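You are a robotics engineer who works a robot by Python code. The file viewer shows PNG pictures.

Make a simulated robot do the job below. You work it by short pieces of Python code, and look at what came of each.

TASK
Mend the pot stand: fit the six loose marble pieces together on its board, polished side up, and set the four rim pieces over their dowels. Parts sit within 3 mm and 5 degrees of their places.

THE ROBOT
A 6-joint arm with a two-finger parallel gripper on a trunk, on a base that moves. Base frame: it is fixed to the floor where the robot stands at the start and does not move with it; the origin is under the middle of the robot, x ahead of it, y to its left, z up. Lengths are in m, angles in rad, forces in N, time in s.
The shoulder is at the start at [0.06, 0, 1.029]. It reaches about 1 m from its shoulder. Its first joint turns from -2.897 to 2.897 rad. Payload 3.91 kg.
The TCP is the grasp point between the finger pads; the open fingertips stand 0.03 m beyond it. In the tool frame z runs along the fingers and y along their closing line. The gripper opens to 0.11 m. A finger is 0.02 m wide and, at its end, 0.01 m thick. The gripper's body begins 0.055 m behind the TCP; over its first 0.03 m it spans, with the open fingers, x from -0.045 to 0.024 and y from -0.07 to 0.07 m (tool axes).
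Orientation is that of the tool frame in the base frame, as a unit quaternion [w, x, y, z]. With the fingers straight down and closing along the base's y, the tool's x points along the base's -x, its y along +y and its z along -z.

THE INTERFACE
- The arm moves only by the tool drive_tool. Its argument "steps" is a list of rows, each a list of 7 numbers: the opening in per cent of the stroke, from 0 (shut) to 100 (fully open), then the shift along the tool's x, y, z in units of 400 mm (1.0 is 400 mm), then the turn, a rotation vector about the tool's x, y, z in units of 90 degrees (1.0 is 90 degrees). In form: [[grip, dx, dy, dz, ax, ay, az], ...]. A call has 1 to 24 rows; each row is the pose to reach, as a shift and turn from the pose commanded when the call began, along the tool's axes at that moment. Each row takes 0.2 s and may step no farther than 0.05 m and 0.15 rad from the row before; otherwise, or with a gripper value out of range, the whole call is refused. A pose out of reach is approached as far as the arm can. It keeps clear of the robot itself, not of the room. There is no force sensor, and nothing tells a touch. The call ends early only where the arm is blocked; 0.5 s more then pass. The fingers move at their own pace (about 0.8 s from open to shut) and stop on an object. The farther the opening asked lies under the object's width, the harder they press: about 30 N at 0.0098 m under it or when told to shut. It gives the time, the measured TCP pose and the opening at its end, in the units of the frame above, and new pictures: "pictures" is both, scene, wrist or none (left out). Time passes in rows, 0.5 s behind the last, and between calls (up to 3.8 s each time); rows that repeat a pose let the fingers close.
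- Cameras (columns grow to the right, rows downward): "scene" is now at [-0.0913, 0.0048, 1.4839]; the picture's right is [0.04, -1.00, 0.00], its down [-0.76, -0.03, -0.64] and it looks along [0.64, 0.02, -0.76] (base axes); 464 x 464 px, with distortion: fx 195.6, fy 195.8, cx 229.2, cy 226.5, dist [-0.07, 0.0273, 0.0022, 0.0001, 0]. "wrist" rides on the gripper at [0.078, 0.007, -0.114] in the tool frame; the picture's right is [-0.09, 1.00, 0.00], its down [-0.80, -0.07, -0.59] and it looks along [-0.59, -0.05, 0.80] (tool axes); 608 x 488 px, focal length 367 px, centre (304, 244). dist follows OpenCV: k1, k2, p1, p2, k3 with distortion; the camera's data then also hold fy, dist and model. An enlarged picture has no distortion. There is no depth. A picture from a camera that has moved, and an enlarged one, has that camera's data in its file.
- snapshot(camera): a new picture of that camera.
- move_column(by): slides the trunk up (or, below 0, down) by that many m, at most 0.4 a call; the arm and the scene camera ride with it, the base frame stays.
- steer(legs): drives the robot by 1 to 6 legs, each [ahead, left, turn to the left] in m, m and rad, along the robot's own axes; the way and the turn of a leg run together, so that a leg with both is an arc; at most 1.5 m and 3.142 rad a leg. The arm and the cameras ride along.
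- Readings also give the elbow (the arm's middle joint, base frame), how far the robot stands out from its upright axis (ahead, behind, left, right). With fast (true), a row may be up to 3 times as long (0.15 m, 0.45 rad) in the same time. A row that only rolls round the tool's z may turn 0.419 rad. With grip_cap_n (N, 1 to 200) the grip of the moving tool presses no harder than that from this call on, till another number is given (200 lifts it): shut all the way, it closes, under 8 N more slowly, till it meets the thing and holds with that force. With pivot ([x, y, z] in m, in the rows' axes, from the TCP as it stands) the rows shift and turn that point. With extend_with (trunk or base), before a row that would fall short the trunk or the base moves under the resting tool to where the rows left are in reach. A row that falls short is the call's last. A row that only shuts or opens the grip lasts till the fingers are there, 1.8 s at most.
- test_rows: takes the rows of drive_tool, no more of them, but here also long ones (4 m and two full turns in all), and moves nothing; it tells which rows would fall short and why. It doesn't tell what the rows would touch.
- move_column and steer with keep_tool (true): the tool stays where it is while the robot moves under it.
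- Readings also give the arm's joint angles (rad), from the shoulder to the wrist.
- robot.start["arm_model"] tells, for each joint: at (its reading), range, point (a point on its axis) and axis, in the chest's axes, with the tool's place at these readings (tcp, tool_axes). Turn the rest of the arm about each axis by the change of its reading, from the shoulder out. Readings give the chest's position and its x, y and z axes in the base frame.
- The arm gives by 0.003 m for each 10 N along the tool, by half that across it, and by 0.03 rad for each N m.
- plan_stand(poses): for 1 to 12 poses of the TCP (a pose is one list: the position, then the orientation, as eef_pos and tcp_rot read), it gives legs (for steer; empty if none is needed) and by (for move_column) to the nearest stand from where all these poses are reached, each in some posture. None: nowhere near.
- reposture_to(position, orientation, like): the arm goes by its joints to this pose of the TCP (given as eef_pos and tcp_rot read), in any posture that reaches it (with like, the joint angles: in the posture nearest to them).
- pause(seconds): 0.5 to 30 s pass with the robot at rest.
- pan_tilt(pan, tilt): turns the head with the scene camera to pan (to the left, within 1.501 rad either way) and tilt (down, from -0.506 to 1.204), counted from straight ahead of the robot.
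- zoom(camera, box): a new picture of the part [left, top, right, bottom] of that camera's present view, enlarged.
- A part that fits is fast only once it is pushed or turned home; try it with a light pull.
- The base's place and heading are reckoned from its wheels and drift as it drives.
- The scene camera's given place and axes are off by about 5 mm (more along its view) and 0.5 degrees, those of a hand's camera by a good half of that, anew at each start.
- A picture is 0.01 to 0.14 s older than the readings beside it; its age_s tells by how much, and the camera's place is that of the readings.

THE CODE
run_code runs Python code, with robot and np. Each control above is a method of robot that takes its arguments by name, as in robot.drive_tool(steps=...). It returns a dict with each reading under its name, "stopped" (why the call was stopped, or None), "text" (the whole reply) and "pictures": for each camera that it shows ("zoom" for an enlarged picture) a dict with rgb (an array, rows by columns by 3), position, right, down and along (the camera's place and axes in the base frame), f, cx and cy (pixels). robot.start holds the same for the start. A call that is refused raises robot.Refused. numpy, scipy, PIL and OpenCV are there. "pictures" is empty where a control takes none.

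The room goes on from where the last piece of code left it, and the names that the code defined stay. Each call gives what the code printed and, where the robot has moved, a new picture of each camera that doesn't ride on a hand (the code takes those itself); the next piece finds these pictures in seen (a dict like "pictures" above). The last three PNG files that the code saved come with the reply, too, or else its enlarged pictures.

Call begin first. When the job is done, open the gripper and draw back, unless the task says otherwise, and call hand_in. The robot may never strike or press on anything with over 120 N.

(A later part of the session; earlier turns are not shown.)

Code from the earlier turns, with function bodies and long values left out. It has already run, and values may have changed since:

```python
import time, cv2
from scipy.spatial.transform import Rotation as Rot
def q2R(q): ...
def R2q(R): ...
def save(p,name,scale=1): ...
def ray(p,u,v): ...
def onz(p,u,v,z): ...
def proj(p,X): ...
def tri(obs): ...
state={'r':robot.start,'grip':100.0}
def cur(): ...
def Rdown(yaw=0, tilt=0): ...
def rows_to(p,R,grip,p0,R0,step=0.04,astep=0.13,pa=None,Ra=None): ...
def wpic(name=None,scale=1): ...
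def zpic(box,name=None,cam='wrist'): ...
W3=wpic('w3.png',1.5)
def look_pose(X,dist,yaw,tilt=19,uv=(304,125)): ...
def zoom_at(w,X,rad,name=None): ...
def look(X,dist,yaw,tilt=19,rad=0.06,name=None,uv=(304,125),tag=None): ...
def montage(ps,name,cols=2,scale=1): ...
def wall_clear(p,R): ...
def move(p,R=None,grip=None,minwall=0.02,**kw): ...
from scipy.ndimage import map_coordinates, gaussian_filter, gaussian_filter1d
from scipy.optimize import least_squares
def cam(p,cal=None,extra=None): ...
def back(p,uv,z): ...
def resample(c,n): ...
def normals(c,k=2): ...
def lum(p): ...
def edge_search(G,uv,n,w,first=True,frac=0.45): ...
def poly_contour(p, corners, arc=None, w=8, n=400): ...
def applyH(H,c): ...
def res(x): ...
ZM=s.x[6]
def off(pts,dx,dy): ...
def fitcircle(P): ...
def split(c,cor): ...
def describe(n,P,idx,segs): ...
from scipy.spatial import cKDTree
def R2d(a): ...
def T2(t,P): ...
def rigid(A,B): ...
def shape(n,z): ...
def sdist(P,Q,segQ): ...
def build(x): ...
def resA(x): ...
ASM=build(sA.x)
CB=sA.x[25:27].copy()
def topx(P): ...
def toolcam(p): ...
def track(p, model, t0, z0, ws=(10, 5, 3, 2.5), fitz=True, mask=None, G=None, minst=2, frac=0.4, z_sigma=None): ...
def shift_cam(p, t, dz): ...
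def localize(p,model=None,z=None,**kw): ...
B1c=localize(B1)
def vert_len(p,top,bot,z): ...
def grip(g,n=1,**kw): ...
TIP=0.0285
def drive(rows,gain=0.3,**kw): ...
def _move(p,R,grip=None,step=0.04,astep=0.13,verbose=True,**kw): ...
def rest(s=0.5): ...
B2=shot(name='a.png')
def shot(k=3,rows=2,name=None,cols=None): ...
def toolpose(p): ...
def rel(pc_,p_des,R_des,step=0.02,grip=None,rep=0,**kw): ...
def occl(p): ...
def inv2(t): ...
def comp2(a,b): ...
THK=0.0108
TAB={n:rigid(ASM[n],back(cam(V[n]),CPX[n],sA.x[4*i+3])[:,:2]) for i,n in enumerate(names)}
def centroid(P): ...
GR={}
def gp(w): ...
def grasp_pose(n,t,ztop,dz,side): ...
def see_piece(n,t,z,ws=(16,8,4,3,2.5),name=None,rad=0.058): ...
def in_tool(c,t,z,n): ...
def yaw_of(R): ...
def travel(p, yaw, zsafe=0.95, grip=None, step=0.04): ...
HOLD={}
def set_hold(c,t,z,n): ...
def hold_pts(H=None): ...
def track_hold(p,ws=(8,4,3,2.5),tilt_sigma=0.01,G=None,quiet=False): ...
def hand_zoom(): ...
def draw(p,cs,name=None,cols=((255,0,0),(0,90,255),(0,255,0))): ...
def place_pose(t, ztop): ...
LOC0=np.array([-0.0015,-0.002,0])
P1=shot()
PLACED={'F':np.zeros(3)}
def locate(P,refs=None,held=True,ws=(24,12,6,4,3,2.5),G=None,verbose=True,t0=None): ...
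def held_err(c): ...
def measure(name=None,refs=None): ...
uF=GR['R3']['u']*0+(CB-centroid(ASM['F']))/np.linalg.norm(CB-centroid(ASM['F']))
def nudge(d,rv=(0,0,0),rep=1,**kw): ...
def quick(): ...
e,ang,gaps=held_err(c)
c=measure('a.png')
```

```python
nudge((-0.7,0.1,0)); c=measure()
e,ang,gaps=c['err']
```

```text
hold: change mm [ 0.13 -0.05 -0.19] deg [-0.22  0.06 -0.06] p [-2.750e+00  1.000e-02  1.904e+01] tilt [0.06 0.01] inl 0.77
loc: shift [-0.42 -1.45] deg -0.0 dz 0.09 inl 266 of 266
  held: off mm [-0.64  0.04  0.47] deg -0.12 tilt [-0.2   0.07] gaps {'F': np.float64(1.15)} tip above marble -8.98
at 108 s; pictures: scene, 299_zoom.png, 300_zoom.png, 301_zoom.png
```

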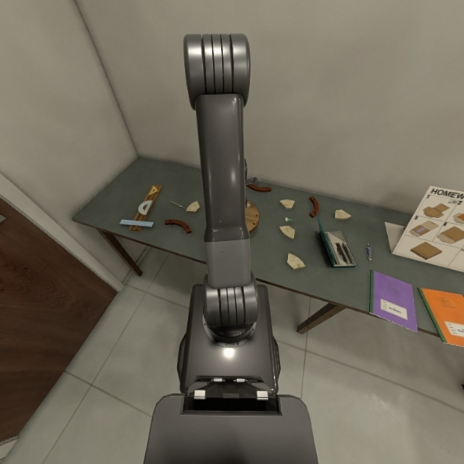

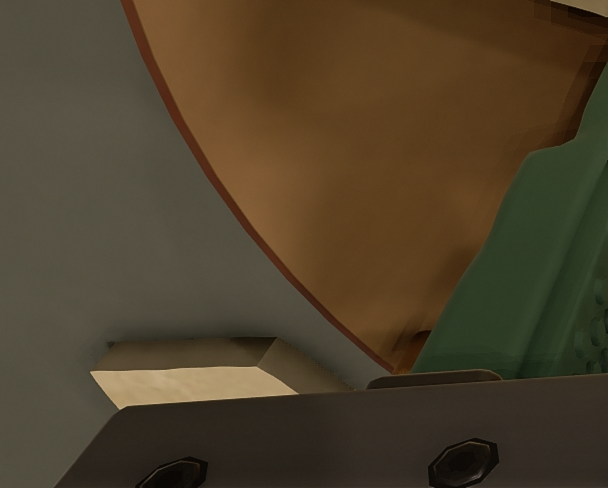

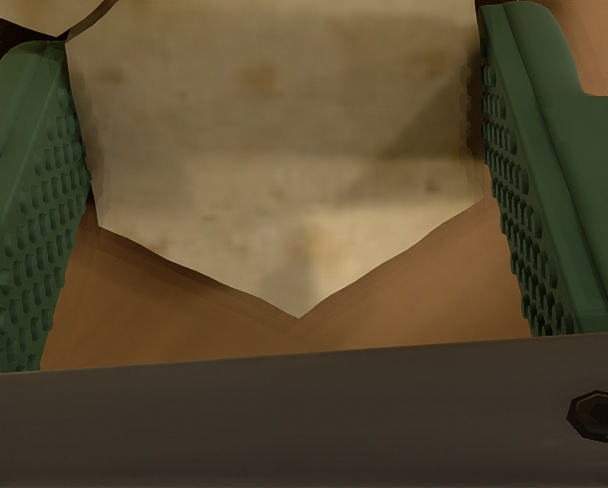

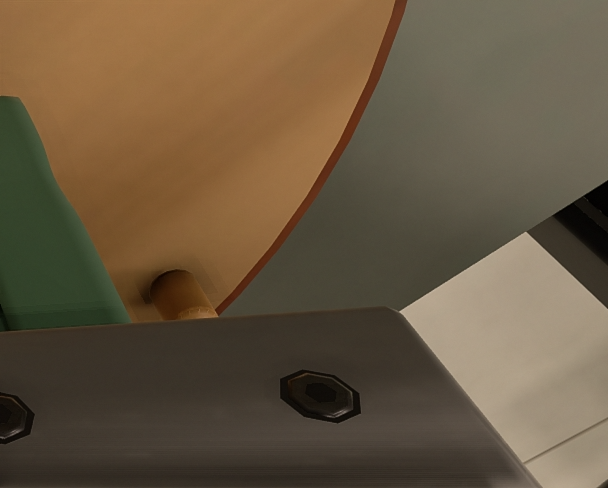

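```python
nudge((0.45,0,-0.4)); c=measure()
e,ang,gaps=c['err']
if np.linalg.norm(e[:2])>0.0004:
    nudge((-e[0]*700,-e[1]*700,0)); c=measure()
save(c['ov'],'a.png',0.4)
```

```text
hold: change mm [ 0.  0. -0.] deg [ 0.   -0.01  0.01] p [-2.750e+00  1.000e-02  1.904e+01] tilt [0.08 0.02] inl 0.76
loc: shift [-1.24 -2.25] deg -0.05 dz -0.15 inl 270 of 269
  held: off mm [-0.91 -0.42  0.47] deg -0.15 tilt [-0.07  0.14] gaps {'F': np.float64(1.1)} tip above marble -8.98
hold: change mm [-0.    0.01  0.01] deg [-0.   -0.03 -0.  ] p [-2.75  0.02 19.05] tilt [0.1  0.02] inl 0.77
loc: shift [-1.13 -2.27] deg -0.03 dz 0.25 inl 267 of 266
  held: off mm [-0.57 -0.35  0.28] deg -0.03 tilt [-0.11  0.15] gaps {'F': np.float64(0.89)} tip above marble -9.15
at 110 s; pictures: scene, a.png
```

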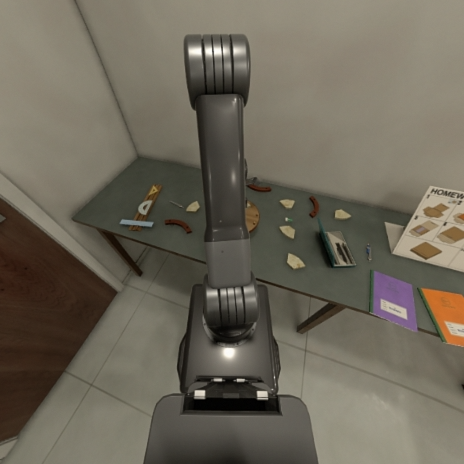

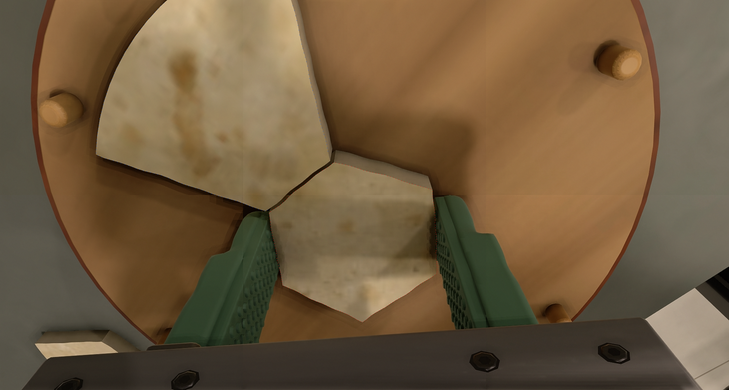

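```python
nudge((0.45,0.3,0)); c=measure()
def release(extra=0.008,lift=0.03):
    w=state['r']['gripper_width']
    grip(gp(w+extra)); rest()
    p0,R0=state['cmd']; move(p0+[0,0,0.012],R0,step=0.006,verbose=False); move(p0+[0,0,lift],R0,step=0.02,verbose=False); rest()
def survey(pieces,yaw=None,name='a.png',init=None):
    yaw=yaw_of(state['cmd'][1]) if yaw is None else yaw
    p,R=look_pose([*CB,ZM],0.29,yaw,tilt=0,uv=(304,135))
    travel(p,yaw,grip=100)
    P=shot(); G=gaussian_filter(lum(P),0.7); c=locate(P,['F'],held=False,G=G); m=occl(P); uvs=[]
    for k in pieces:
        t0=PLACED.get(k,np.zeros(3)) if init is None or k not in init else init[k]
        t,z,inl,uv=track(c,ASM[k],t0,ZM,ws=(6,4,3,2.5,2),G=G,mask=m,z_sigma=0.0005)
        PLACED[k]=t; mc=centroid(ASM[k]); d=T2(t,mc[None])[0]-mc; uvs.append(uv)
        mx=np.linalg.norm(T2(t,ASM[k])-ASM[k],axis=1).max(); rr=np.linalg.norm(T2(t,ASM[k])-CB,axis=1).max()
        print(k,'off mm',(d*1000).round(2),'deg',np.degrees(t[2]).round(2),'dz',round((z-ZM)*1000,2),'max',round(mx*1000,2),'rmax',round(rr*1000,2),'inl',round(inl,2))
    im=draw(P,[np.vstack(uvs),c['uv']]); save(im[:900,400:1424],name); return c
release()
S1=survey(['hex'])
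```

```text
hold: change mm [0. 0. 0.] deg [-0.   -0.02  0.  ] p [-2.75  0.02 19.05] tilt [0.12 0.01] inl 0.76
loc: shift [-1.04 -2.23] deg -0.02 dz 0.32 inl 268 of 267
  held: off mm [-0.4  -0.33  0.28] deg -0.04 tilt [-0.13  0.14] gaps {'F': np.float64(0.76)} tip above marble -9.15
at [0.5365 0.1163 1.0093] err mm [-1.4  1.5 -0.4] rot [-0.26  0.02  0.04] w 0.1093 j [-0.07, 0.449, 0.0, 1.644, -0.003, 1.051, -1.977] t 116.5
loc: shift [-1.19 -3.5 ] deg -0.01 dz 0.41 inl 384 of 394
hex off mm [0.14 0.25] deg -0.06 dz 0.31 max 0.31 rmax 38.52 inl 1.0
at 117 s; pictures: scene, a.png
```

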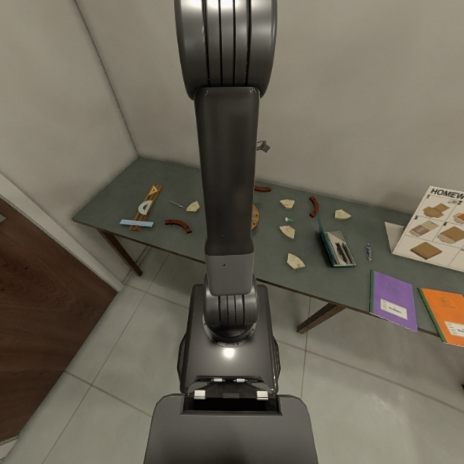

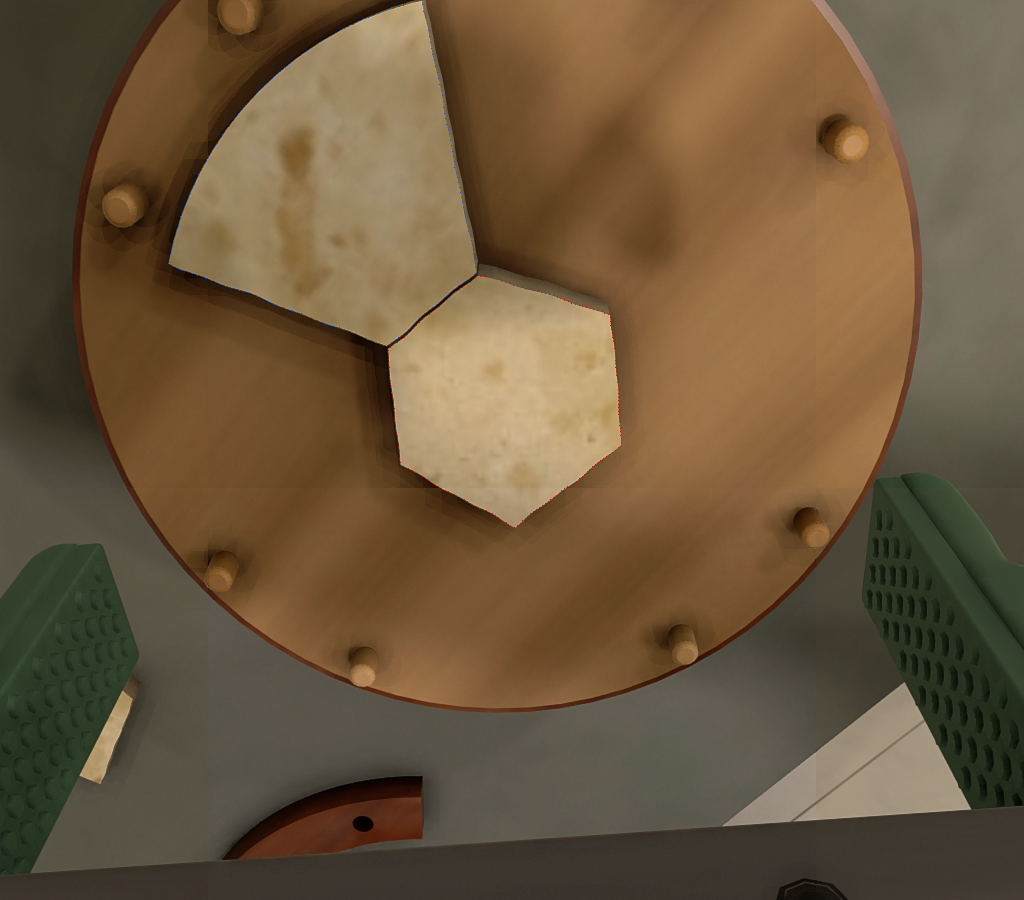

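```python
hp=dict(HOLD)
P1c=locate(P1,['F'],held=False); B2c=locate(B2,['F'],held=False)
for nm,obs in {
 '-3':[(B1c,999,684),(B2c,996,712),(P1c,214,210),(S1,520,206)],
 '-123':[(B1c,590,359),(B2c,546,372),(P1c,1486,110),(S1,1251,144)],
 '177':[(B1c,774,80),(B2c,742,63),(P1c,1355,720),(S1,1215,534)],
 '147':[(B1c,949,59),(B2c,940,37),(S1,1084,651)],
 '87':[(B1c,1197,292),(B2c,1214,299),(S1,762,675)],
 '57':[(B1c,1198,461),(B2c,1212,481),(S1,619,580)]}.items():
    X,rs=tri(obs); d=X[:2]-CB; print(nm,'r',round(np.linalg.norm(d)*1000,2),'ang',np.degrees(np.arctan2(d[1],d[0])).round(2),'z-ZM',round((X[2]-ZM)*1000,2),(np.array(rs)*1000).round(2))
X=np.r_[CB+0.0965*np.array([np.cos(np.radians(147)),np.sin(np.radians(147))]),ZM-0.003]
w=wpic(); uv=proj(S1,X)[0]/3
z1=zpic([uv[0]-25,uv[1]-20,uv[0]+25,uv[1]+20],'a.png')
```

```text
loc: shift [-1.81 -2.34] deg -0.01 dz -0.1 inl 296 of 296
loc: shift [-1.14 -2.34] deg -0.05 dz 0.57 inl 365 of 400
-3 r 97.33 ang -3.17 z-ZM -2.85 [0.29 0.19 0.48 0.18]
-123 r 97.48 ang -123.3 z-ZM -1.92 [0.66 0.31 0.91 0.12]
177 r 97.2 ang 177.03 z-ZM -1.2 [0.25 0.03 0.3  0.22]
147 r 97.11 ang 147.05 z-ZM -2.02 [0.09 0.25 0.24]
87 r 96.8 ang 87.02 z-ZM -1.22 [0.06 0.16 0.18]
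57 r 96.56 ang 57.05 z-ZM -0.91 [0.18 0.13 0.12]
at 117 s; pictures: a.png
```

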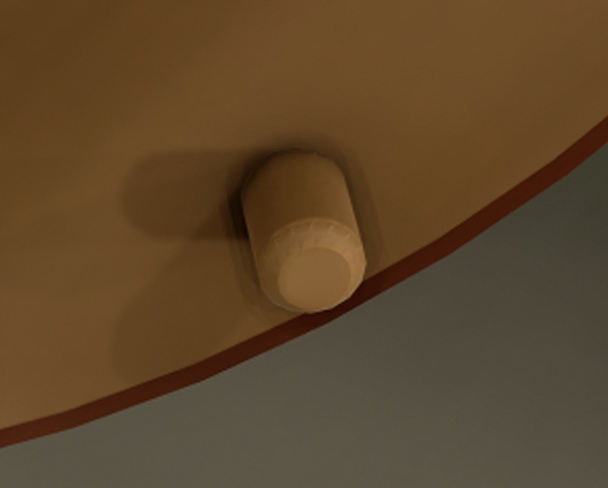

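```python
DRIFT=np.array([-0.001,-0.0025,0]); ZT=0.7733
def approach(n,side,zsafe=0.95):
    t=TAB[n]+DRIFT
    p,R=grasp_pose(n,t,ZT,0.04,side)
    travel(p,yaw_of(R),grip=gp(GR[n]['w']+0.02),zsafe=zsafe)
    c,t,z,inl=see_piece(n,t,ZT); in_tool(c,t,z,n)
    assert inl>0.7
    return c,t,z
def pick(n,side,c,t,z,ov=0.004,cap=25):
    rel(c,*grasp_pose(n,t,z,0.004,side))
    c,t,z,inl=see_piece(n,t,z,ws=(10,5,3,2.5)); X=in_tool(c,t,z,n); assert inl>0.6
    for i in range(5):
        rel(c,*grasp_pose(n,t,z,-ov,side),step=0.004)
        c,t,z,inl=see_piece(n,t,z,ws=(10,5,3,2.5)); X=in_tool(c,t,z,n); assert inl>0.6
        if abs(TIP-X[2]-ov)<0.0005 and abs(X[1])<0.0012 and abs(X[0])<0.0015: break
    grip(0,grip_cap_n=cap); rest(); print('width',state['r']['gripper_width'],'expected',round(GR[n]['w'],4))
    c,t,z,inl=see_piece(n,t,z,ws=(10,5,3,2.5)); X=in_tool(c,t,z,n)
    set_hold(c,t,z,n); a=c['ov']
    p0,R0=state['cmd']; move(p0+[0,0,0.02],R0,step=0.007,verbose=False); rest()
    hz=hand_zoom(); uv=track_hold(hz); montage([a,draw(hz,[uv])],'a.png')
n='R3'; side=1
c,t,z=approach(n,side)
wpic('w.png')
pick(n,side,c,t,z)
```

```text
at [ 0.6687 -0.1504  0.9485] err mm [ 1.3 -2.  -1.5] rot [ 0.16 -0.01 -0.08] w 0.0764 j [0.387, 0.925, 0.0, 1.002, 0.002, 1.213, -1.888] t 119.7
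at [ 0.6659 -0.1461  0.8423] err mm [-1.5  2.3  0.5] rot [ 0.08  0.08 -0.08] w 0.0764 j [0.386, 1.065, 0.0, 1.061, 0.002, 1.014, -1.888] t 121.2
R3 moved mm [1.74 0.69] deg 0.04 z 0.7729 inl 0.99
  grasp point in tool mm [ 0.79 -1.93 70.34] overlap -41.84 ang 0.07 tilt [0.18 0.15]
rel move mm [  2.09  -0.74 -37.84] deg [-0.15  0.18  0.07]
R3 moved mm [-1.23 -0.27] deg -0.01 z 0.7738 inl 0.99
  grasp point in tool mm [ 0.62  1.12 30.19] overlap -1.69 ang 0.06 tilt [-0.21 -0.3 ]
rel move mm [-1.27 -0.7  -5.69] deg [ 0.3  -0.21  0.06]
R3 moved mm [-0.51 -0.1 ] deg 0.04 z 0.7732 inl 0.98
  grasp point in tool mm [-0.45  0.8  25.96] overlap 2.54 ang -0.34 tilt [0.03 0.12]
rel move mm [-0.76  0.55 -1.46] deg [-0.12  0.03 -0.34]
R3 moved mm [ 0.77 -0.83] deg -0.1 z 0.7737 inl 0.99
  grasp point in tool mm [-0.23  0.6  24.94] overlap 3.56 ang 0.17 tilt [-0.03  0.18]
width 0.0556 expected 0.0565
R3 moved mm [ 0.72 -0.61] deg -0.02 z 0.7739 inl 0.75
  grasp point in tool mm [ 0.19 -0.12 24.78] overlap 3.72 ang 0.16 tilt [-0.03  0.08]
hold: change mm [-0.13 -0.    0.25] deg [ 0.18 -0.25 -0.  ] p [-3.47 -2.64 25.03] tilt [0.17 0.21] inl 0.54
at 129 s; pictures: scene, w.png, a.png
```

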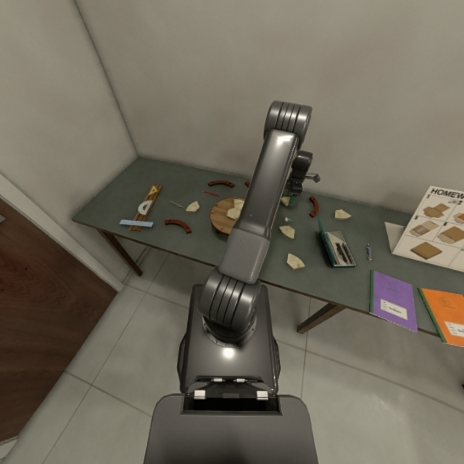

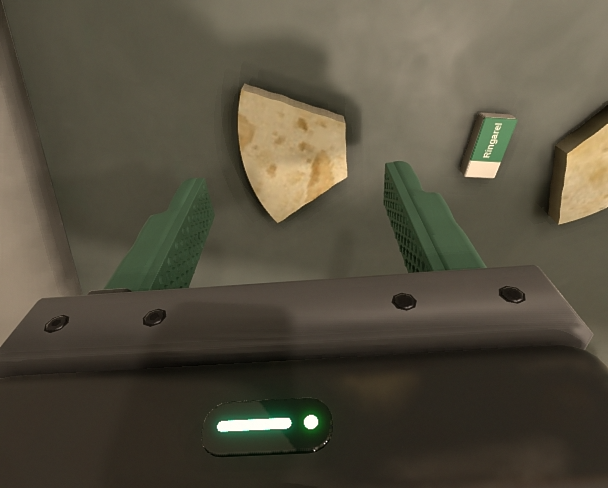

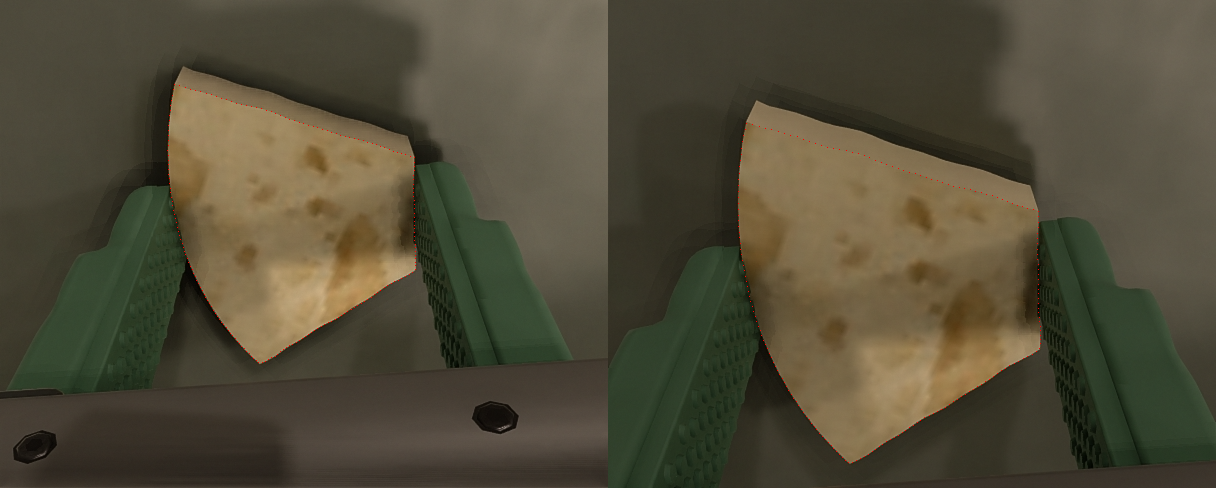

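```python
rest(3); hz=hand_zoom(); uv=track_hold(hz)
p0,R0=state['cmd']; move(p0+[-0.02,0,0],R0,step=0.02,verbose=False); move(p0,R0,step=0.02,verbose=False); rest()
hz=hand_zoom(); uv=track_hold(hz)
assert HOLD['p'][2]<0.0256
def out_dir(n): 
    u=centroid(ASM[n])-CB; return u/np.linalg.norm(u)
def carry(n,zsafe=0.92):
    p,R=place_pose(LOC0+np.r_[out_dir(n)*0.003,0],ZM+0.022)
    travel(p,yaw_of(R),zsafe=zsafe,step=0.025)
    return measure('a.png')
c=carry(n)
```

```text
hold: change mm [ 0.04  0.02 -0.06] deg [0.04 0.03 0.02] p [-3.43 -2.62 24.97] tilt [0.14 0.26] inl 0.53
hold: change mm [-0.02 -0.    0.02] deg [ 0.    0.02 -0.  ] p [-3.45 -2.62 24.99] tilt [0.12 0.26] inl 0.54
at [0.581  0.1592 0.9193] err mm [ 0.3  1.4 -0.7] rot [0.22 0.13 0.08] w 0.0556 j [-0.154, 0.675, 0.0, 1.6, 0.003, 0.866, -1.847] t 138.0
at [0.5783 0.1575 0.8985] err mm [-2.4 -0.3  0.7] rot [0.12 0.19 0.18] w 0.0556 j [-0.15, 0.71, 0.0, 1.616, 0.002, 0.815, -1.847] t 139.3
hold: change mm [-0.01  0.03 -0.  ] deg [0.06 0.06 0.03] p [-3.46 -2.59 24.99] tilt [0.06 0.32] inl 0.58
loc: shift [-1.08 -1.86] deg -0.14 dz -0.12 inl 498 of 560
  held: off mm [ 0.5   1.67 22.46] deg 0.21 tilt [-0.1  -0.23] gaps {'F': np.float64(2.13), 'hex': np.float64(1.44)} tip above marble 18.94
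at 140 s; pictures: scene, a.png
```

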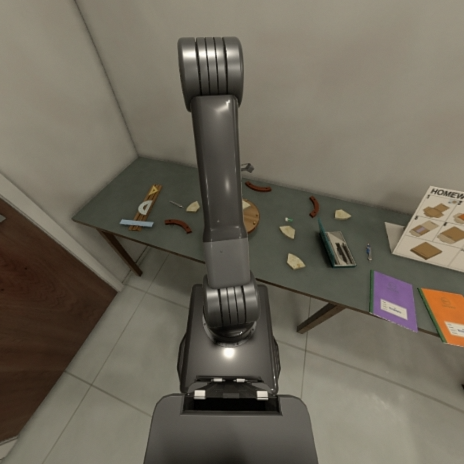

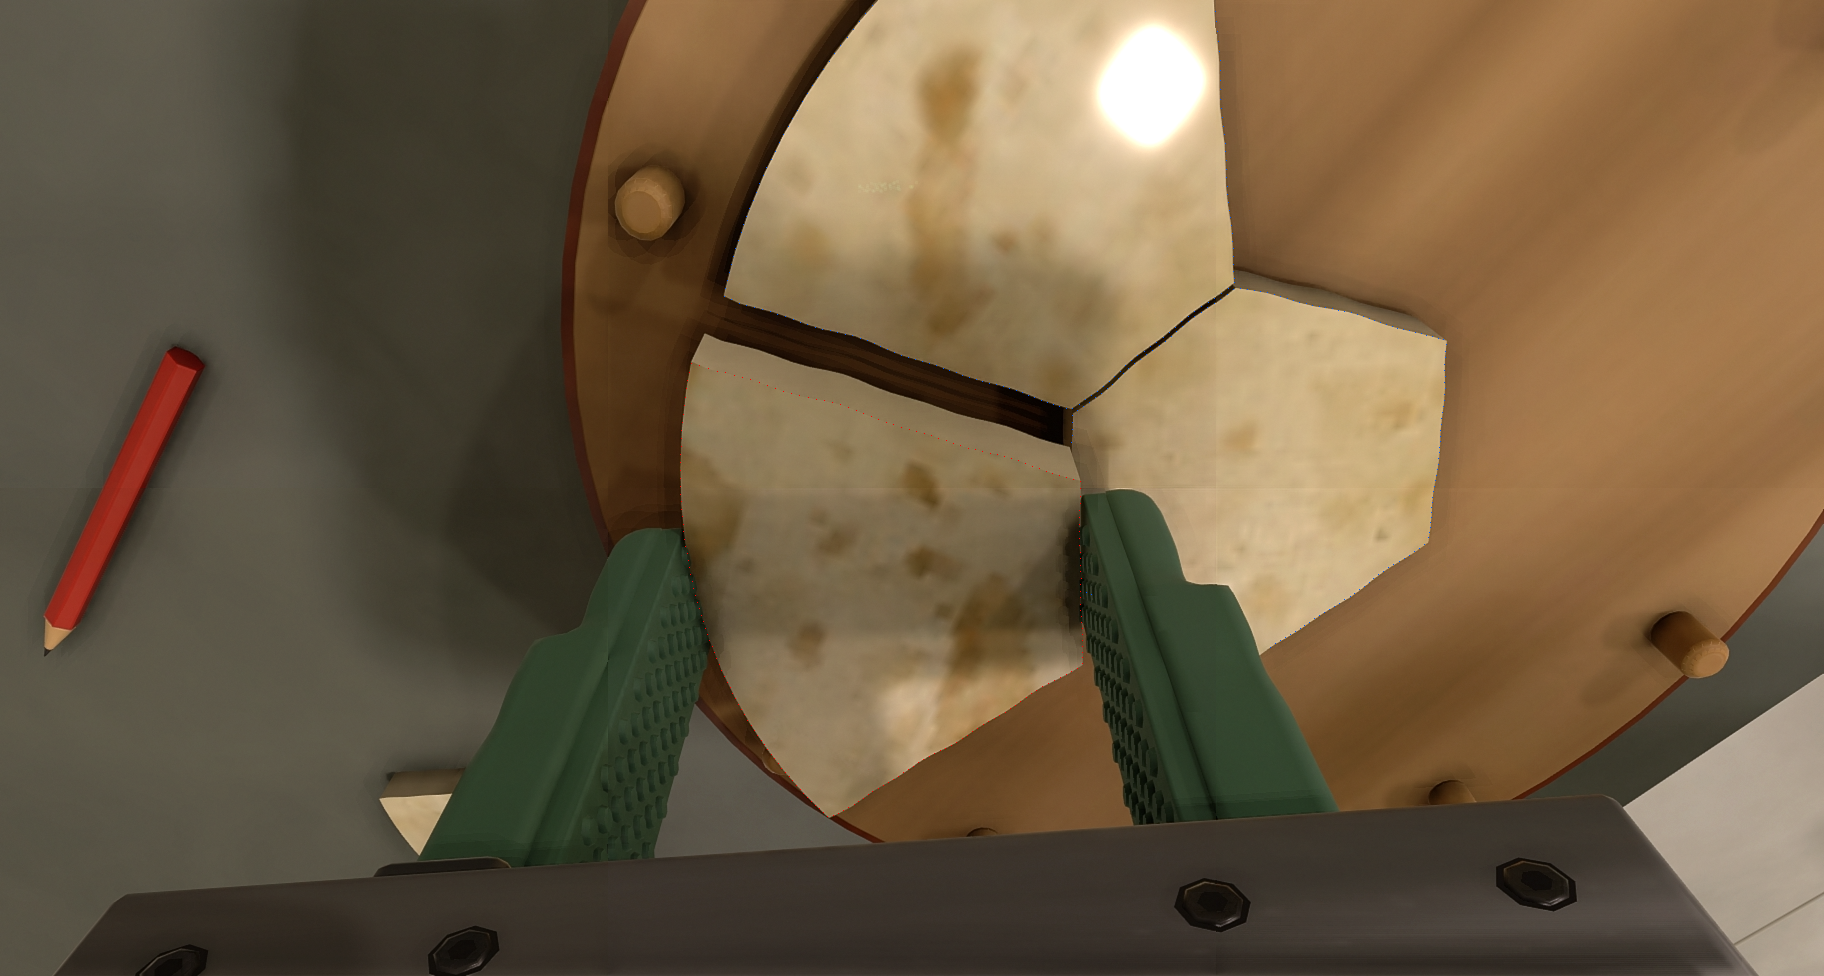

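```python
def servo(c,xy,z,tol=0.35,ztol=0.5,atol=0.35,maxit=6,ang=0,g=1.0,tilt_tol=0.6,**kw):
    for i in range(maxit):
        e,a,gaps=c['err']; d=np.r_[xy,z]-e*1000; da=ang-np.degrees(a)
        pt,Rt=toolpose(c); nz=(Rt@HOLD['R'])[:,2]; tl=np.degrees(np.cross(nz,[0,0,1.]))
        if np.linalg.norm(d[:2])<tol and abs(d[2])<ztol and abs(da)<atol: break
        rv=np.r_[tl[:2] if np.linalg.norm(tl)>tilt_tol else [0,0],da if abs(da)>atol*0.6 else 0]
        arm=Rt@HOLD['p']; d=d-np.cross(np.radians(rv),arm)*1000
        if i>0: d=d*0.8
        print(' nudge',d.round(2),rv.round(2))
        nudge(d*g,rv); c=measure(**kw)
    return c
def measure(name=None,refs=None):
    P=shot(); G=gaussian_filter(lum(P),0.7); h0=HOLD['p'].copy(); R0_=HOLD['R'].copy()
    uv=track_hold(P,ws=(4,3,2.5),G=G,quiet=True)
    ch=np.linalg.norm(HOLD['p']-h0)*1000; cr=np.degrees(Rot.from_matrix(HOLD['R']@R0_.T).magnitude())
    if ch>0.2 or cr>0.4: print('  in-hand change %.2f mm %.2f deg'%(ch,cr))
    c=locate(P,refs,G=G,verbose=False); c['err']=held_err(c)
    assert c['ninl']>0.6*c['nall'] and c['ninl']>100,('bad loc',c['ninl'],c['nall'])
    c['ov']=draw(P,[uv,c['uv']],name); return c
ob=np.array([np.cos(np.radians(57)),np.sin(np.radians(57))])
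c=servo(c,ob*2,13.5,tol=0.9,ztol=1,maxit=3)
c=servo(c,ob*1.5,7,tol=0.9,ztol=1,maxit=2)
ovl=(TIP-HOLD['p'][2])*1000
c=servo(c,ob*0.2,ovl+1.1,tol=0.35,ztol=0.6)
save(c['ov'],'a.png',0.6)
```

```text
nudge [ 0.59  0.01 -8.96] [0 0 0]
  held: off mm [ 2.86  2.04 12.47] deg 0.2 tilt [-0.2  -0.24] gaps {'F': np.float64(2.3), 'hex': np.float64(3.75)} tip above marble 8.92
 nudge [-1.41 -0.29  0.82] [0 0 0]
  held: off mm [ 1.7   1.18 13.44] deg 0.22 tilt [-0.16 -0.21] gaps {'F': np.float64(1.54), 'hex': np.float64(2.35)} tip above marble 9.9
 nudge [-0.9   0.08 -6.44] [ 0.    0.   -0.22]
  held: off mm [0.44 1.54 7.26] deg 0.18 tilt [-0.25 -0.2 ] gaps {'F': np.float64(2.01), 'hex': np.float64(1.34)} tip above marble 3.66
 nudge [-0.33 -1.37 -2.56] [0 0 0]
  held: off mm [ 0.35 -0.4   4.04] deg 0.09 tilt [-0.1  -0.17] gaps {'F': np.float64(0.1), 'hex': np.float64(0.5)} tip above marble 0.55
 nudge [-0.19  0.45  0.52] [0 0 0]
  held: off mm [ 0.38 -0.39  4.07] deg 0.09 tilt [-0.11 -0.18] gaps {'F': np.float64(0.11), 'hex': np.float64(0.54)} tip above marble 0.59
 nudge [-0.22  0.44  0.5 ] [0 0 0]
  held: off mm [0.23 0.67 4.26] deg 0.05 tilt [-0.21 -0.18] gaps {'F': np.float64(1.19), 'hex': np.float64(0.83)} tip above marble 0.67
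 nudge [-0.1  -0.41  0.35] [0 0 0]
  held: off mm [ 0.1  -0.19  5.35] deg 0.05 tilt [-0.22 -0.22] gaps {'F': np.float64(0.34), 'hex': np.float64(0.37)} tip above marble 1.77
 nudge [ 0.01  0.29 -0.52] [0 0 0]
  held: off mm [ 0.1  -0.19  5.32] deg 0.05 tilt [-0.21 -0.22] gaps {'F': np.float64(0.35), 'hex': np.float64(0.37)} tip above marble 1.74
 nudge [ 0.01  0.28 -0.5 ] [0 0 0]
  held: off mm [-0.09 -0.04  4.43] deg 0.06 tilt [-0.26 -0.27] gaps {'F': np.float64(0.51), 'hex': np.float64(0.25)} tip above marble 0.85
at 149 s; pictures: scene, a.png
```

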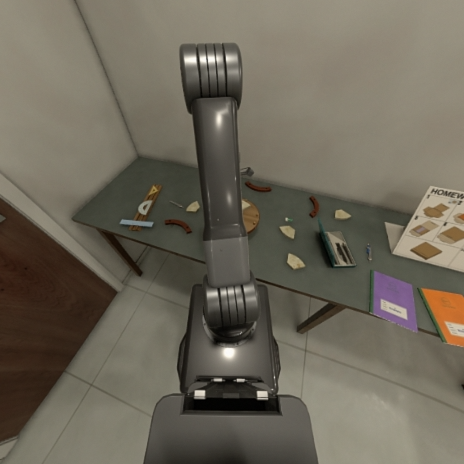

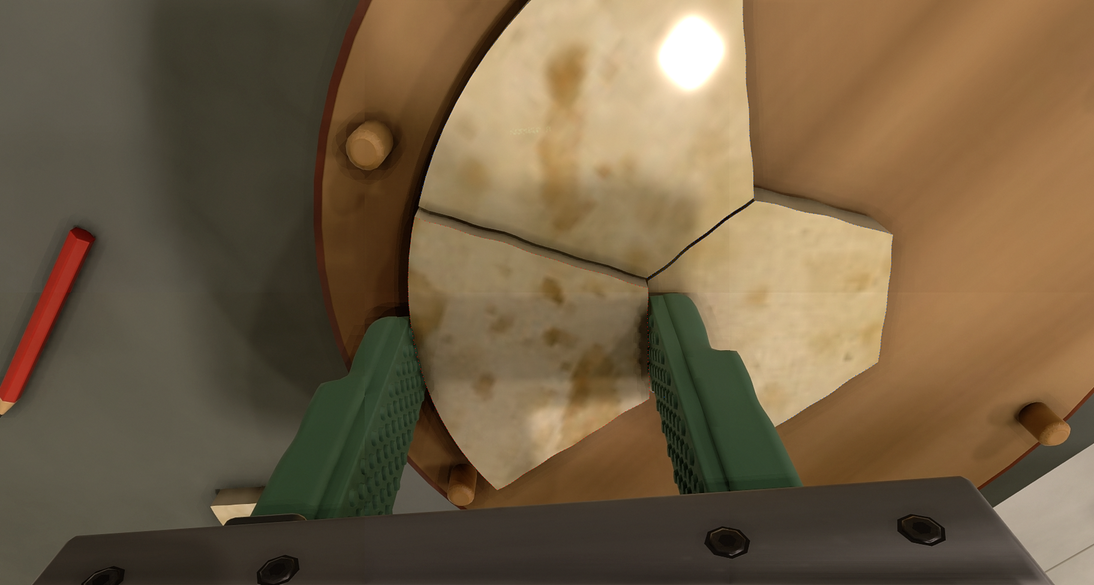

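```python
release(extra=0.006)
S=survey(['hex','R3'])
```

```text
at [0.537  0.1144 1.0111] err mm [0.2 0.  1.4] rot [ 0.13 -0.22  0.17] w 0.1101 j [-0.065, 0.447, 0.0, 1.642, 0.002, 1.047, -1.93] t 154.7
loc: shift [-1.8  -0.89] deg -0.02 dz -1.24 inl 399 of 400
hex off mm [0.23 0.13] deg 0.38 dz 0.27 max 0.47 rmax 38.39 inl 0.94
R3 off mm [-0.09  0.04] deg -0.4 dz 0.14 max 0.34 rmax 83.81 inl 0.94
at 155 s; pictures: scene, a.png
```

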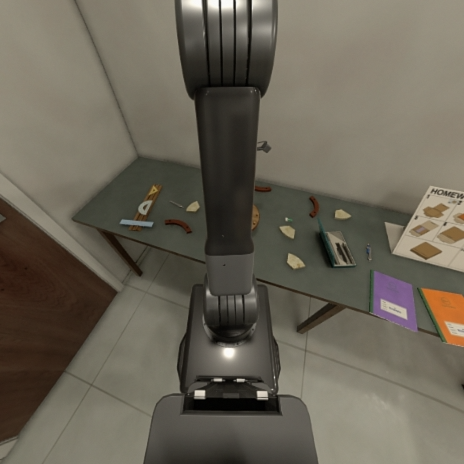

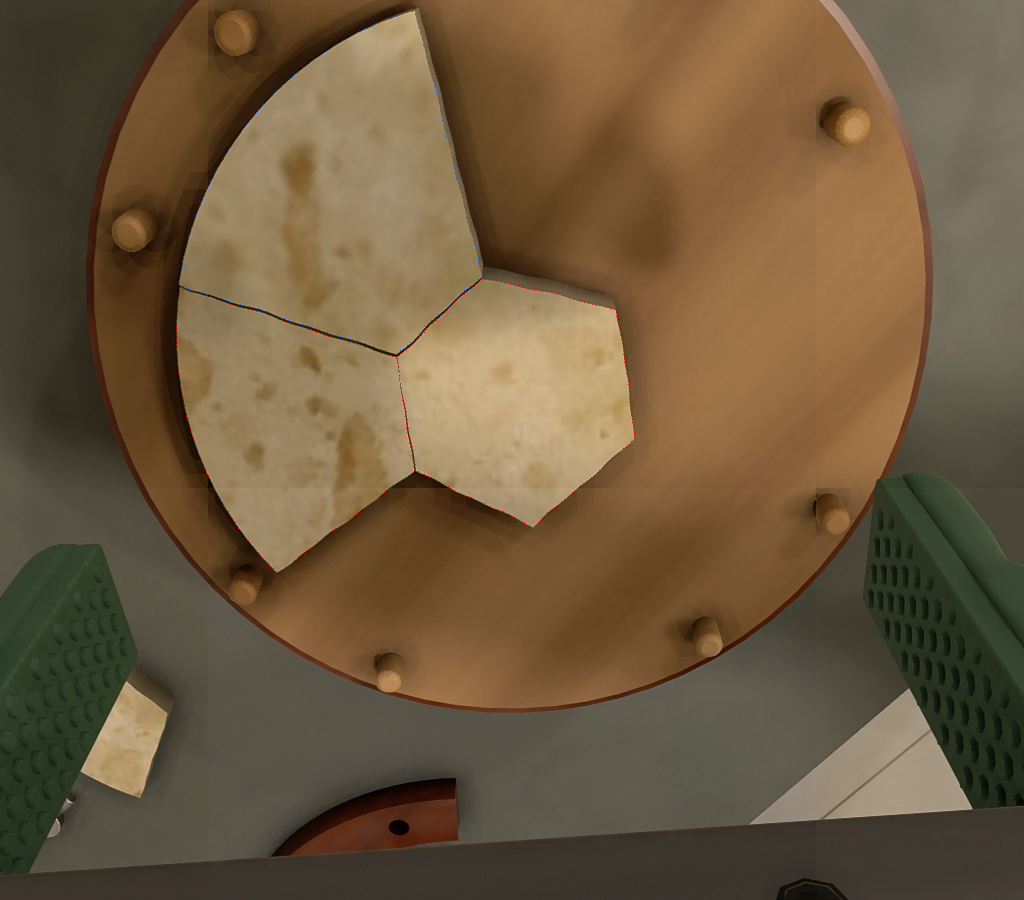

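```python
Z0=r0z=None
s0=dict(position=np.array([-0.0913,0.0048,1.4839]),right=np.array([0.0359,-0.9994,0.0014]),down=np.array([-0.7643,-0.0283,-0.6442]),along=np.array([0.6438,0.0221,-0.7648]),f=491.3,cx=150.9,cy=236.7)
print('lid far top',tri([(s0,293,212),(W3,278/1.5,255/1.5)]))
n='R4'; side=1
c,t,z=approach(n,side,zsafe=0.98)
wpic('w.png')
```

```text
lid far top (array([ 0.48675479, -0.21613185,  0.87267654]), [np.float64(0.0007428149763623916), np.float64(0.00074281497636234)])
at [ 0.6002 -0.4059  0.9777] err mm [-2.5  1.  -2.3] rot [ 0.14  0.18 -0.36] w 0.0781 j [0.754, 1.192, 0.0, 0.379, 0.0, 1.571, 0.599] t 162.0
at [ 0.6004 -0.4069  0.8411] err mm [-2.3  0.  -0.7] rot [0.07 0.09 0.05] w 0.0781 j [0.756, 1.321, 0.0, 0.494, -0.002, 1.325, 0.593] t 163.7
R4 moved mm [-1.6  -0.34] deg -0.05 z 0.7737 inl 0.99
  grasp point in tool mm [-0.67  0.43 68.59] overlap -40.09 ang -0.0 tilt [-0.07  0.03]
at 164 s; pictures: scene, w.png
```

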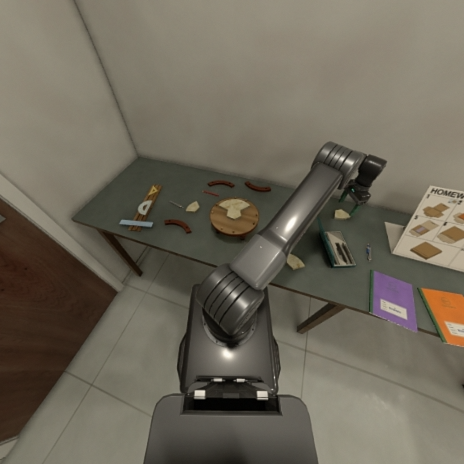

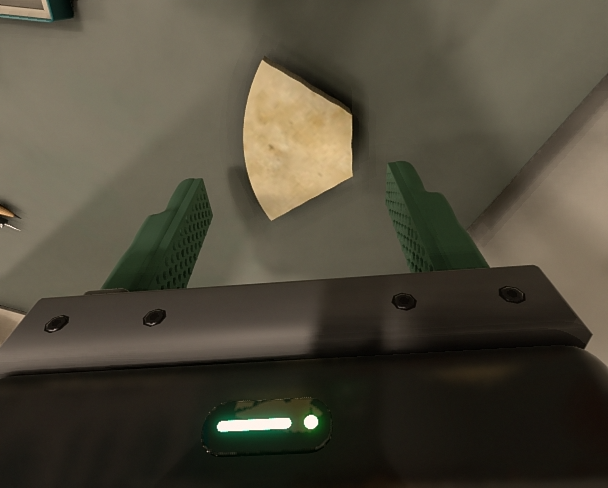

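```python
pick(n,side,c,t,z)
assert HOLD['p'][2]<0.026
c=carry(n,zsafe=0.95)
save(c['ov'],'b.png',0.6)
import os; os.remove('a.png')
```

```text
rel move mm [  0.48  -0.53 -36.09] deg [-0.03 -0.07 -0.  ]
R4 moved mm [ 0.04 -0.33] deg 0.03 z 0.7731 inl 0.99
  grasp point in tool mm [-0.59  0.46 32.6 ] overlap -4.1 ang -0.01 tilt [-0.02 -0.05]
rel move mm [ 0.57 -0.5  -8.1 ] deg [ 0.05 -0.02 -0.01]
R4 moved mm [0.3  0.55] deg -0.06 z 0.7729 inl 1.0
  grasp point in tool mm [ 1.02 -3.   25.68] overlap 2.82 ang -0.02 tilt [-0.1  -0.03]
rel move mm [-3.2   0.32 -1.17] deg [ 0.03 -0.1  -0.02]
R4 moved mm [-0.19  0.73] deg -0.0 z 0.7726 inl 0.99
  grasp point in tool mm [ 0.89  0.54 24.02] overlap 4.48 ang -0.0 tilt [0.33 0.12]
width 0.0565 expected 0.0576
R4 moved mm [-0.76  0.36] deg 0.12 z 0.7729 inl 0.76
  grasp point in tool mm [ 0.72 -0.04 24.95] overlap 3.55 ang 0.03 tilt [ 0.15 -0.06]
hold: change mm [-0.05  0.01  0.02] deg [ 0.01  0.02 -0.  ] p [ 4.05 -2.2  24.96] tilt [-0.11  0.14] inl 0.77
at [0.5351 0.0735 0.9453] err mm [ 2.3 -0.2 -4.7] rot [ 0.24 -0.1  -0.07] w 0.0565 j [0.028, 0.56, 0.0, 1.702, 0.003, 0.878, -0.14] t 177.9
at [0.5346 0.0751 0.8981] err mm [1.8 1.4 0.3] rot [ 0.24 -0.1  -0.07] w 0.0565 j [0.026, 0.654, 0.0, 1.737, 0.005, 0.749, -0.14] t 178.9
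  held: off mm [ 1.19 -1.17 21.98] deg 0.04 tilt [-0.17 -0.08] gaps {'F': np.float64(0.13), 'hex': np.float64(1.91)} tip above marble 18.56
at 179 s; pictures: scene, b.png
```

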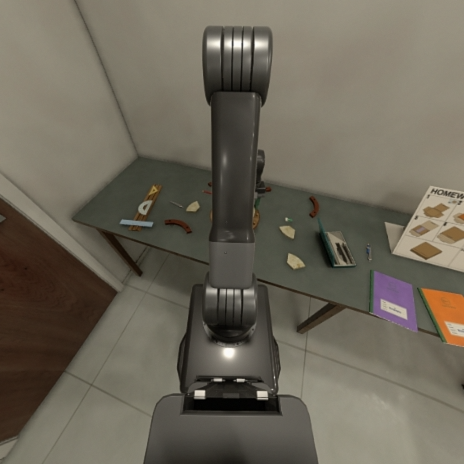

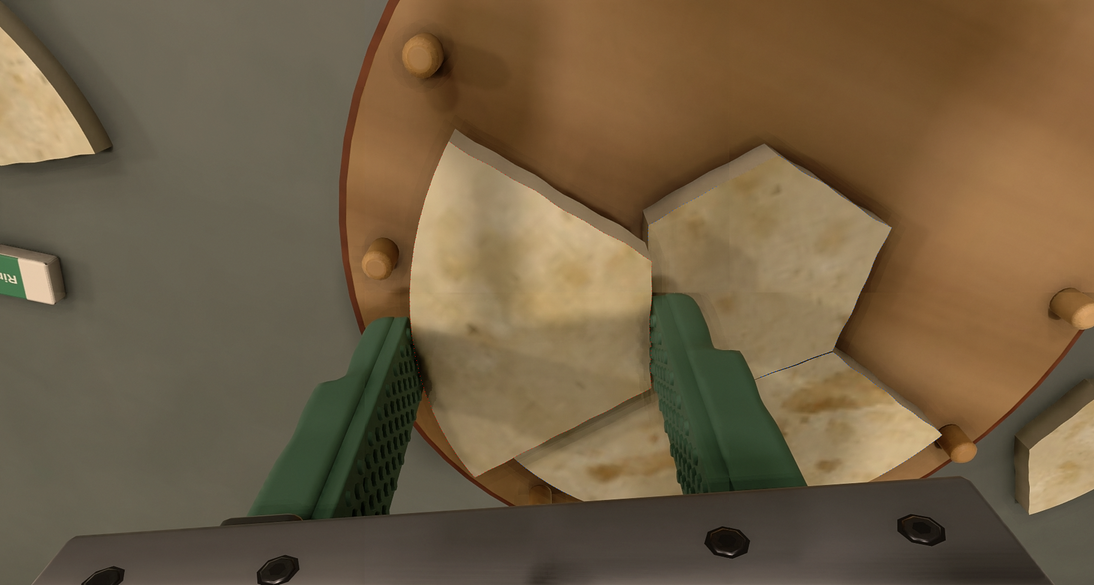

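```python
def lower(c,adeg,fin=0.2,offs=(2,1.5)):
    ob=np.array([np.cos(np.radians(adeg)),np.sin(np.radians(adeg))])
    c=servo(c,ob*offs[0],13.5,tol=0.9,ztol=1,maxit=4)
    assert min(c['err'][2].values())>1.0
    c=servo(c,ob*offs[1],7.5,tol=0.9,ztol=1,maxit=2)
    ovl=(TIP-HOLD['p'][2])*1000
    c=servo(c,ob*fin,ovl+1.2,tol=0.35,ztol=0.7,maxit=8)
    save(c['ov'],'a.png',0.6); return c
c=lower(c,-115)
```

```text
nudge [-2.04 -0.64 -8.48] [0 0 0]
  held: off mm [-1.78 -2.96 13.22] deg 0.05 tilt [-0.07 -0.09] gaps {'F': np.float64(3.6), 'hex': np.float64(3.24)} tip above marble 9.74
 nudge [0.75 0.92 0.22] [0 0 0]
  held: off mm [-1.82 -2.1  13.32] deg 0.04 tilt [ 0.05 -0.05] gaps {'F': np.float64(3.2), 'hex': np.float64(2.38)} tip above marble 9.82
 nudge [0.78 0.23 0.14] [0 0 0]
  held: off mm [-0.75 -1.23 13.04] deg 0.08 tilt [-0.12 -0.2 ] gaps {'F': np.float64(1.82), 'hex': np.float64(1.71)} tip above marble 9.63
 nudge [ 0.12 -0.13 -5.54] [0 0 0]
  held: off mm [-0.78 -1.41  7.97] deg 0.05 tilt [-0.04 -0.05] gaps {'F': np.float64(1.95), 'hex': np.float64(1.88)} tip above marble 4.47
 nudge [ 0.7   1.23 -3.26] [0 0 0]
  held: off mm [ 0.69 -1.65  4.35] deg 0.04 tilt [-0.08 -0.  ] gaps {'F': np.float64(0.81), 'hex': np.float64(2.34)} tip above marble 0.86
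 nudge [-0.62  1.18  0.29] [0 0 0]
  held: off mm [-0.34 -0.77  5.33] deg 0.05 tilt [-0.04 -0.04] gaps {'F': np.float64(1.24), 'hex': np.float64(1.35)} tip above marble 1.83
 nudge [ 0.2   0.47 -0.49] [0 0 0]
  held: off mm [-0.32  0.55  5.2 ] deg 0.06 tilt [-0.07 -0.06] gaps {'F': np.float64(0.48), 'hex': np.float64(0.05)} tip above marble 1.76
 nudge [ 0.19 -0.58 -0.39] [0 0 0]
  held: off mm [-1.32  0.41  5.17] deg 0.06 tilt [-0.09 -0.07] gaps {'F': np.float64(1.35), 'hex': np.float64(-0.01)} tip above marble 1.73
 nudge [ 0.99 -0.47 -0.36] [0 0 0]
  held: off mm [-0.34 -0.69  5.1 ] deg 0.06 tilt [-0.05 -0.04] gaps {'F': np.float64(1.2), 'hex': np.float64(1.26)} tip above marble 1.59
 nudge [ 0.21  0.4  -0.3 ] [0 0 0]
  held: off mm [ 0.68 -0.81  3.95] deg 0.08 tilt [-0.03 -0.12] gaps {'F': np.float64(0.38), 'hex': np.float64(1.51)} tip above marble 0.46
 nudge [-0.61  0.5   0.61] [0 0 0]
  held: off mm [0.63 0.12 4.  ] deg 0.04 tilt [-0.11  0.01] gaps {'F': np.float64(-0.04), 'hex': np.float64(0.59)} tip above marble 0.59
 nudge [-0.57 -0.24  0.57] [0 0 0]
  held: off mm [0.35 0.67 4.86] deg 0.04 tilt [-0.1  -0.01] gaps {'F': np.float64(-0.12), 'hex': np.float64(-0.01)} tip above marble 1.42
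at 192 s; pictures: scene, a.png
```

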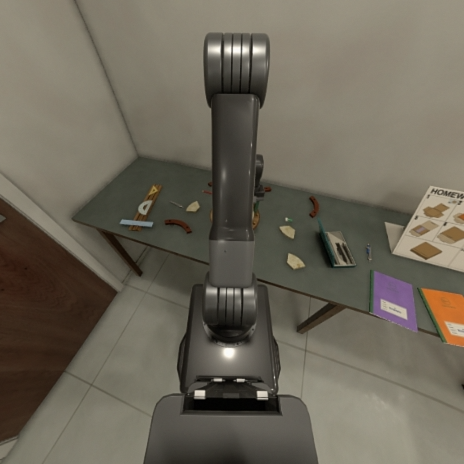

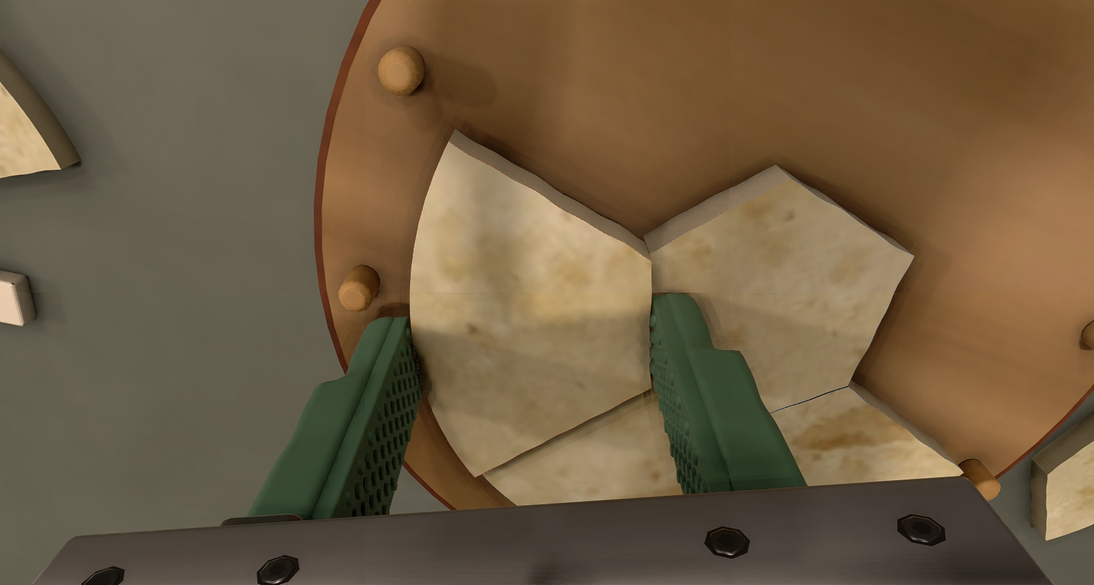

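```python
def finalize(c,xy=(0,0),tol=0.8,maxit=8):
    for i in range(maxit):
        e,a,gaps=c['err']; ovl=(TIP-HOLD['p'][2])*1000; d=np.r_[xy,ovl+1.2]-e*1000
        if np.linalg.norm(d[:2])<tol and min(gaps.values())>0.12 and abs(d[2])<0.9 and abs(np.degrees(a))<0.5: return c,True
        d=d*0.6; print(' nudge',d.round(2)); nudge(d,(0,0,-np.degrees(a) if abs(np.degrees(a))>0.3 else 0)); c=measure()
    return c,False
c,ok=finalize(c)
if ok:
    release(extra=0.006)
    S=survey(['hex','R3','R4'])
else: save(c['ov'],'a.png',0.5)
```

```text
nudge [-0.21 -0.4  -0.13]
  held: off mm [-0.68 -0.51  4.87] deg 0.06 tilt [ 0.06 -0.03] gaps {'F': np.float64(1.39), 'hex': np.float64(1.02)} tip above marble 1.36
 nudge [ 0.41  0.3  -0.09]
  held: off mm [-0.67 -0.49  4.85] deg 0.06 tilt [ 0.06 -0.03] gaps {'F': np.float64(1.37), 'hex': np.float64(1.01)} tip above marble 1.34
 nudge [ 0.4   0.3  -0.08]
  held: off mm [0.37 0.43 4.6 ] deg 0.07 tilt [-0.12 -0.11] gaps {'F': np.float64(-0.01), 'hex': np.float64(0.25)} tip above marble 1.16
 nudge [-0.22 -0.26  0.03]
  held: off mm [0.37 0.42 4.62] deg 0.07 tilt [-0.12 -0.11] gaps {'F': np.float64(0.0), 'hex': np.float64(0.26)} tip above marble 1.18
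 nudge [-0.22 -0.25  0.02]
  held: off mm [-0.68  0.21  5.61] deg 0.07 tilt [-0.1  -0.09] gaps {'F': np.float64(0.96), 'hex': np.float64(0.31)} tip above marble 2.17
 nudge [ 0.41 -0.13 -0.57]
  held: off mm [-0.7   0.09  4.5 ] deg 0.08 tilt [-0.08 -0.09] gaps {'F': np.float64(1.05), 'hex': np.float64(0.42)} tip above marble 1.06
at [0.5065 0.1341 1.0105] err mm [-3.3  1.3  0.8] rot [-0.11 -0.01 -0.02] w 0.1097 j [-0.12, 0.391, 0.0, 1.73, 0.0, 1.019, 0.012] t 203.1
loc: shift [ 0.62 -1.49] deg -0.04 dz 0.54 inl 401 of 400
hex off mm [0.24 0.14] deg 0.43 dz -0.4 max 0.52 rmax 38.39 inl 0.98
R3 off mm [-0.07  0.1 ] deg -0.23 dz -0.13 max 0.26 rmax 83.8 inl 1.0
R4 off mm [-0.67  0.22] deg 0.05 dz 0.24 max 0.74 rmax 83.92 inl 0.99
at 204 s; pictures: scene, a.png
```

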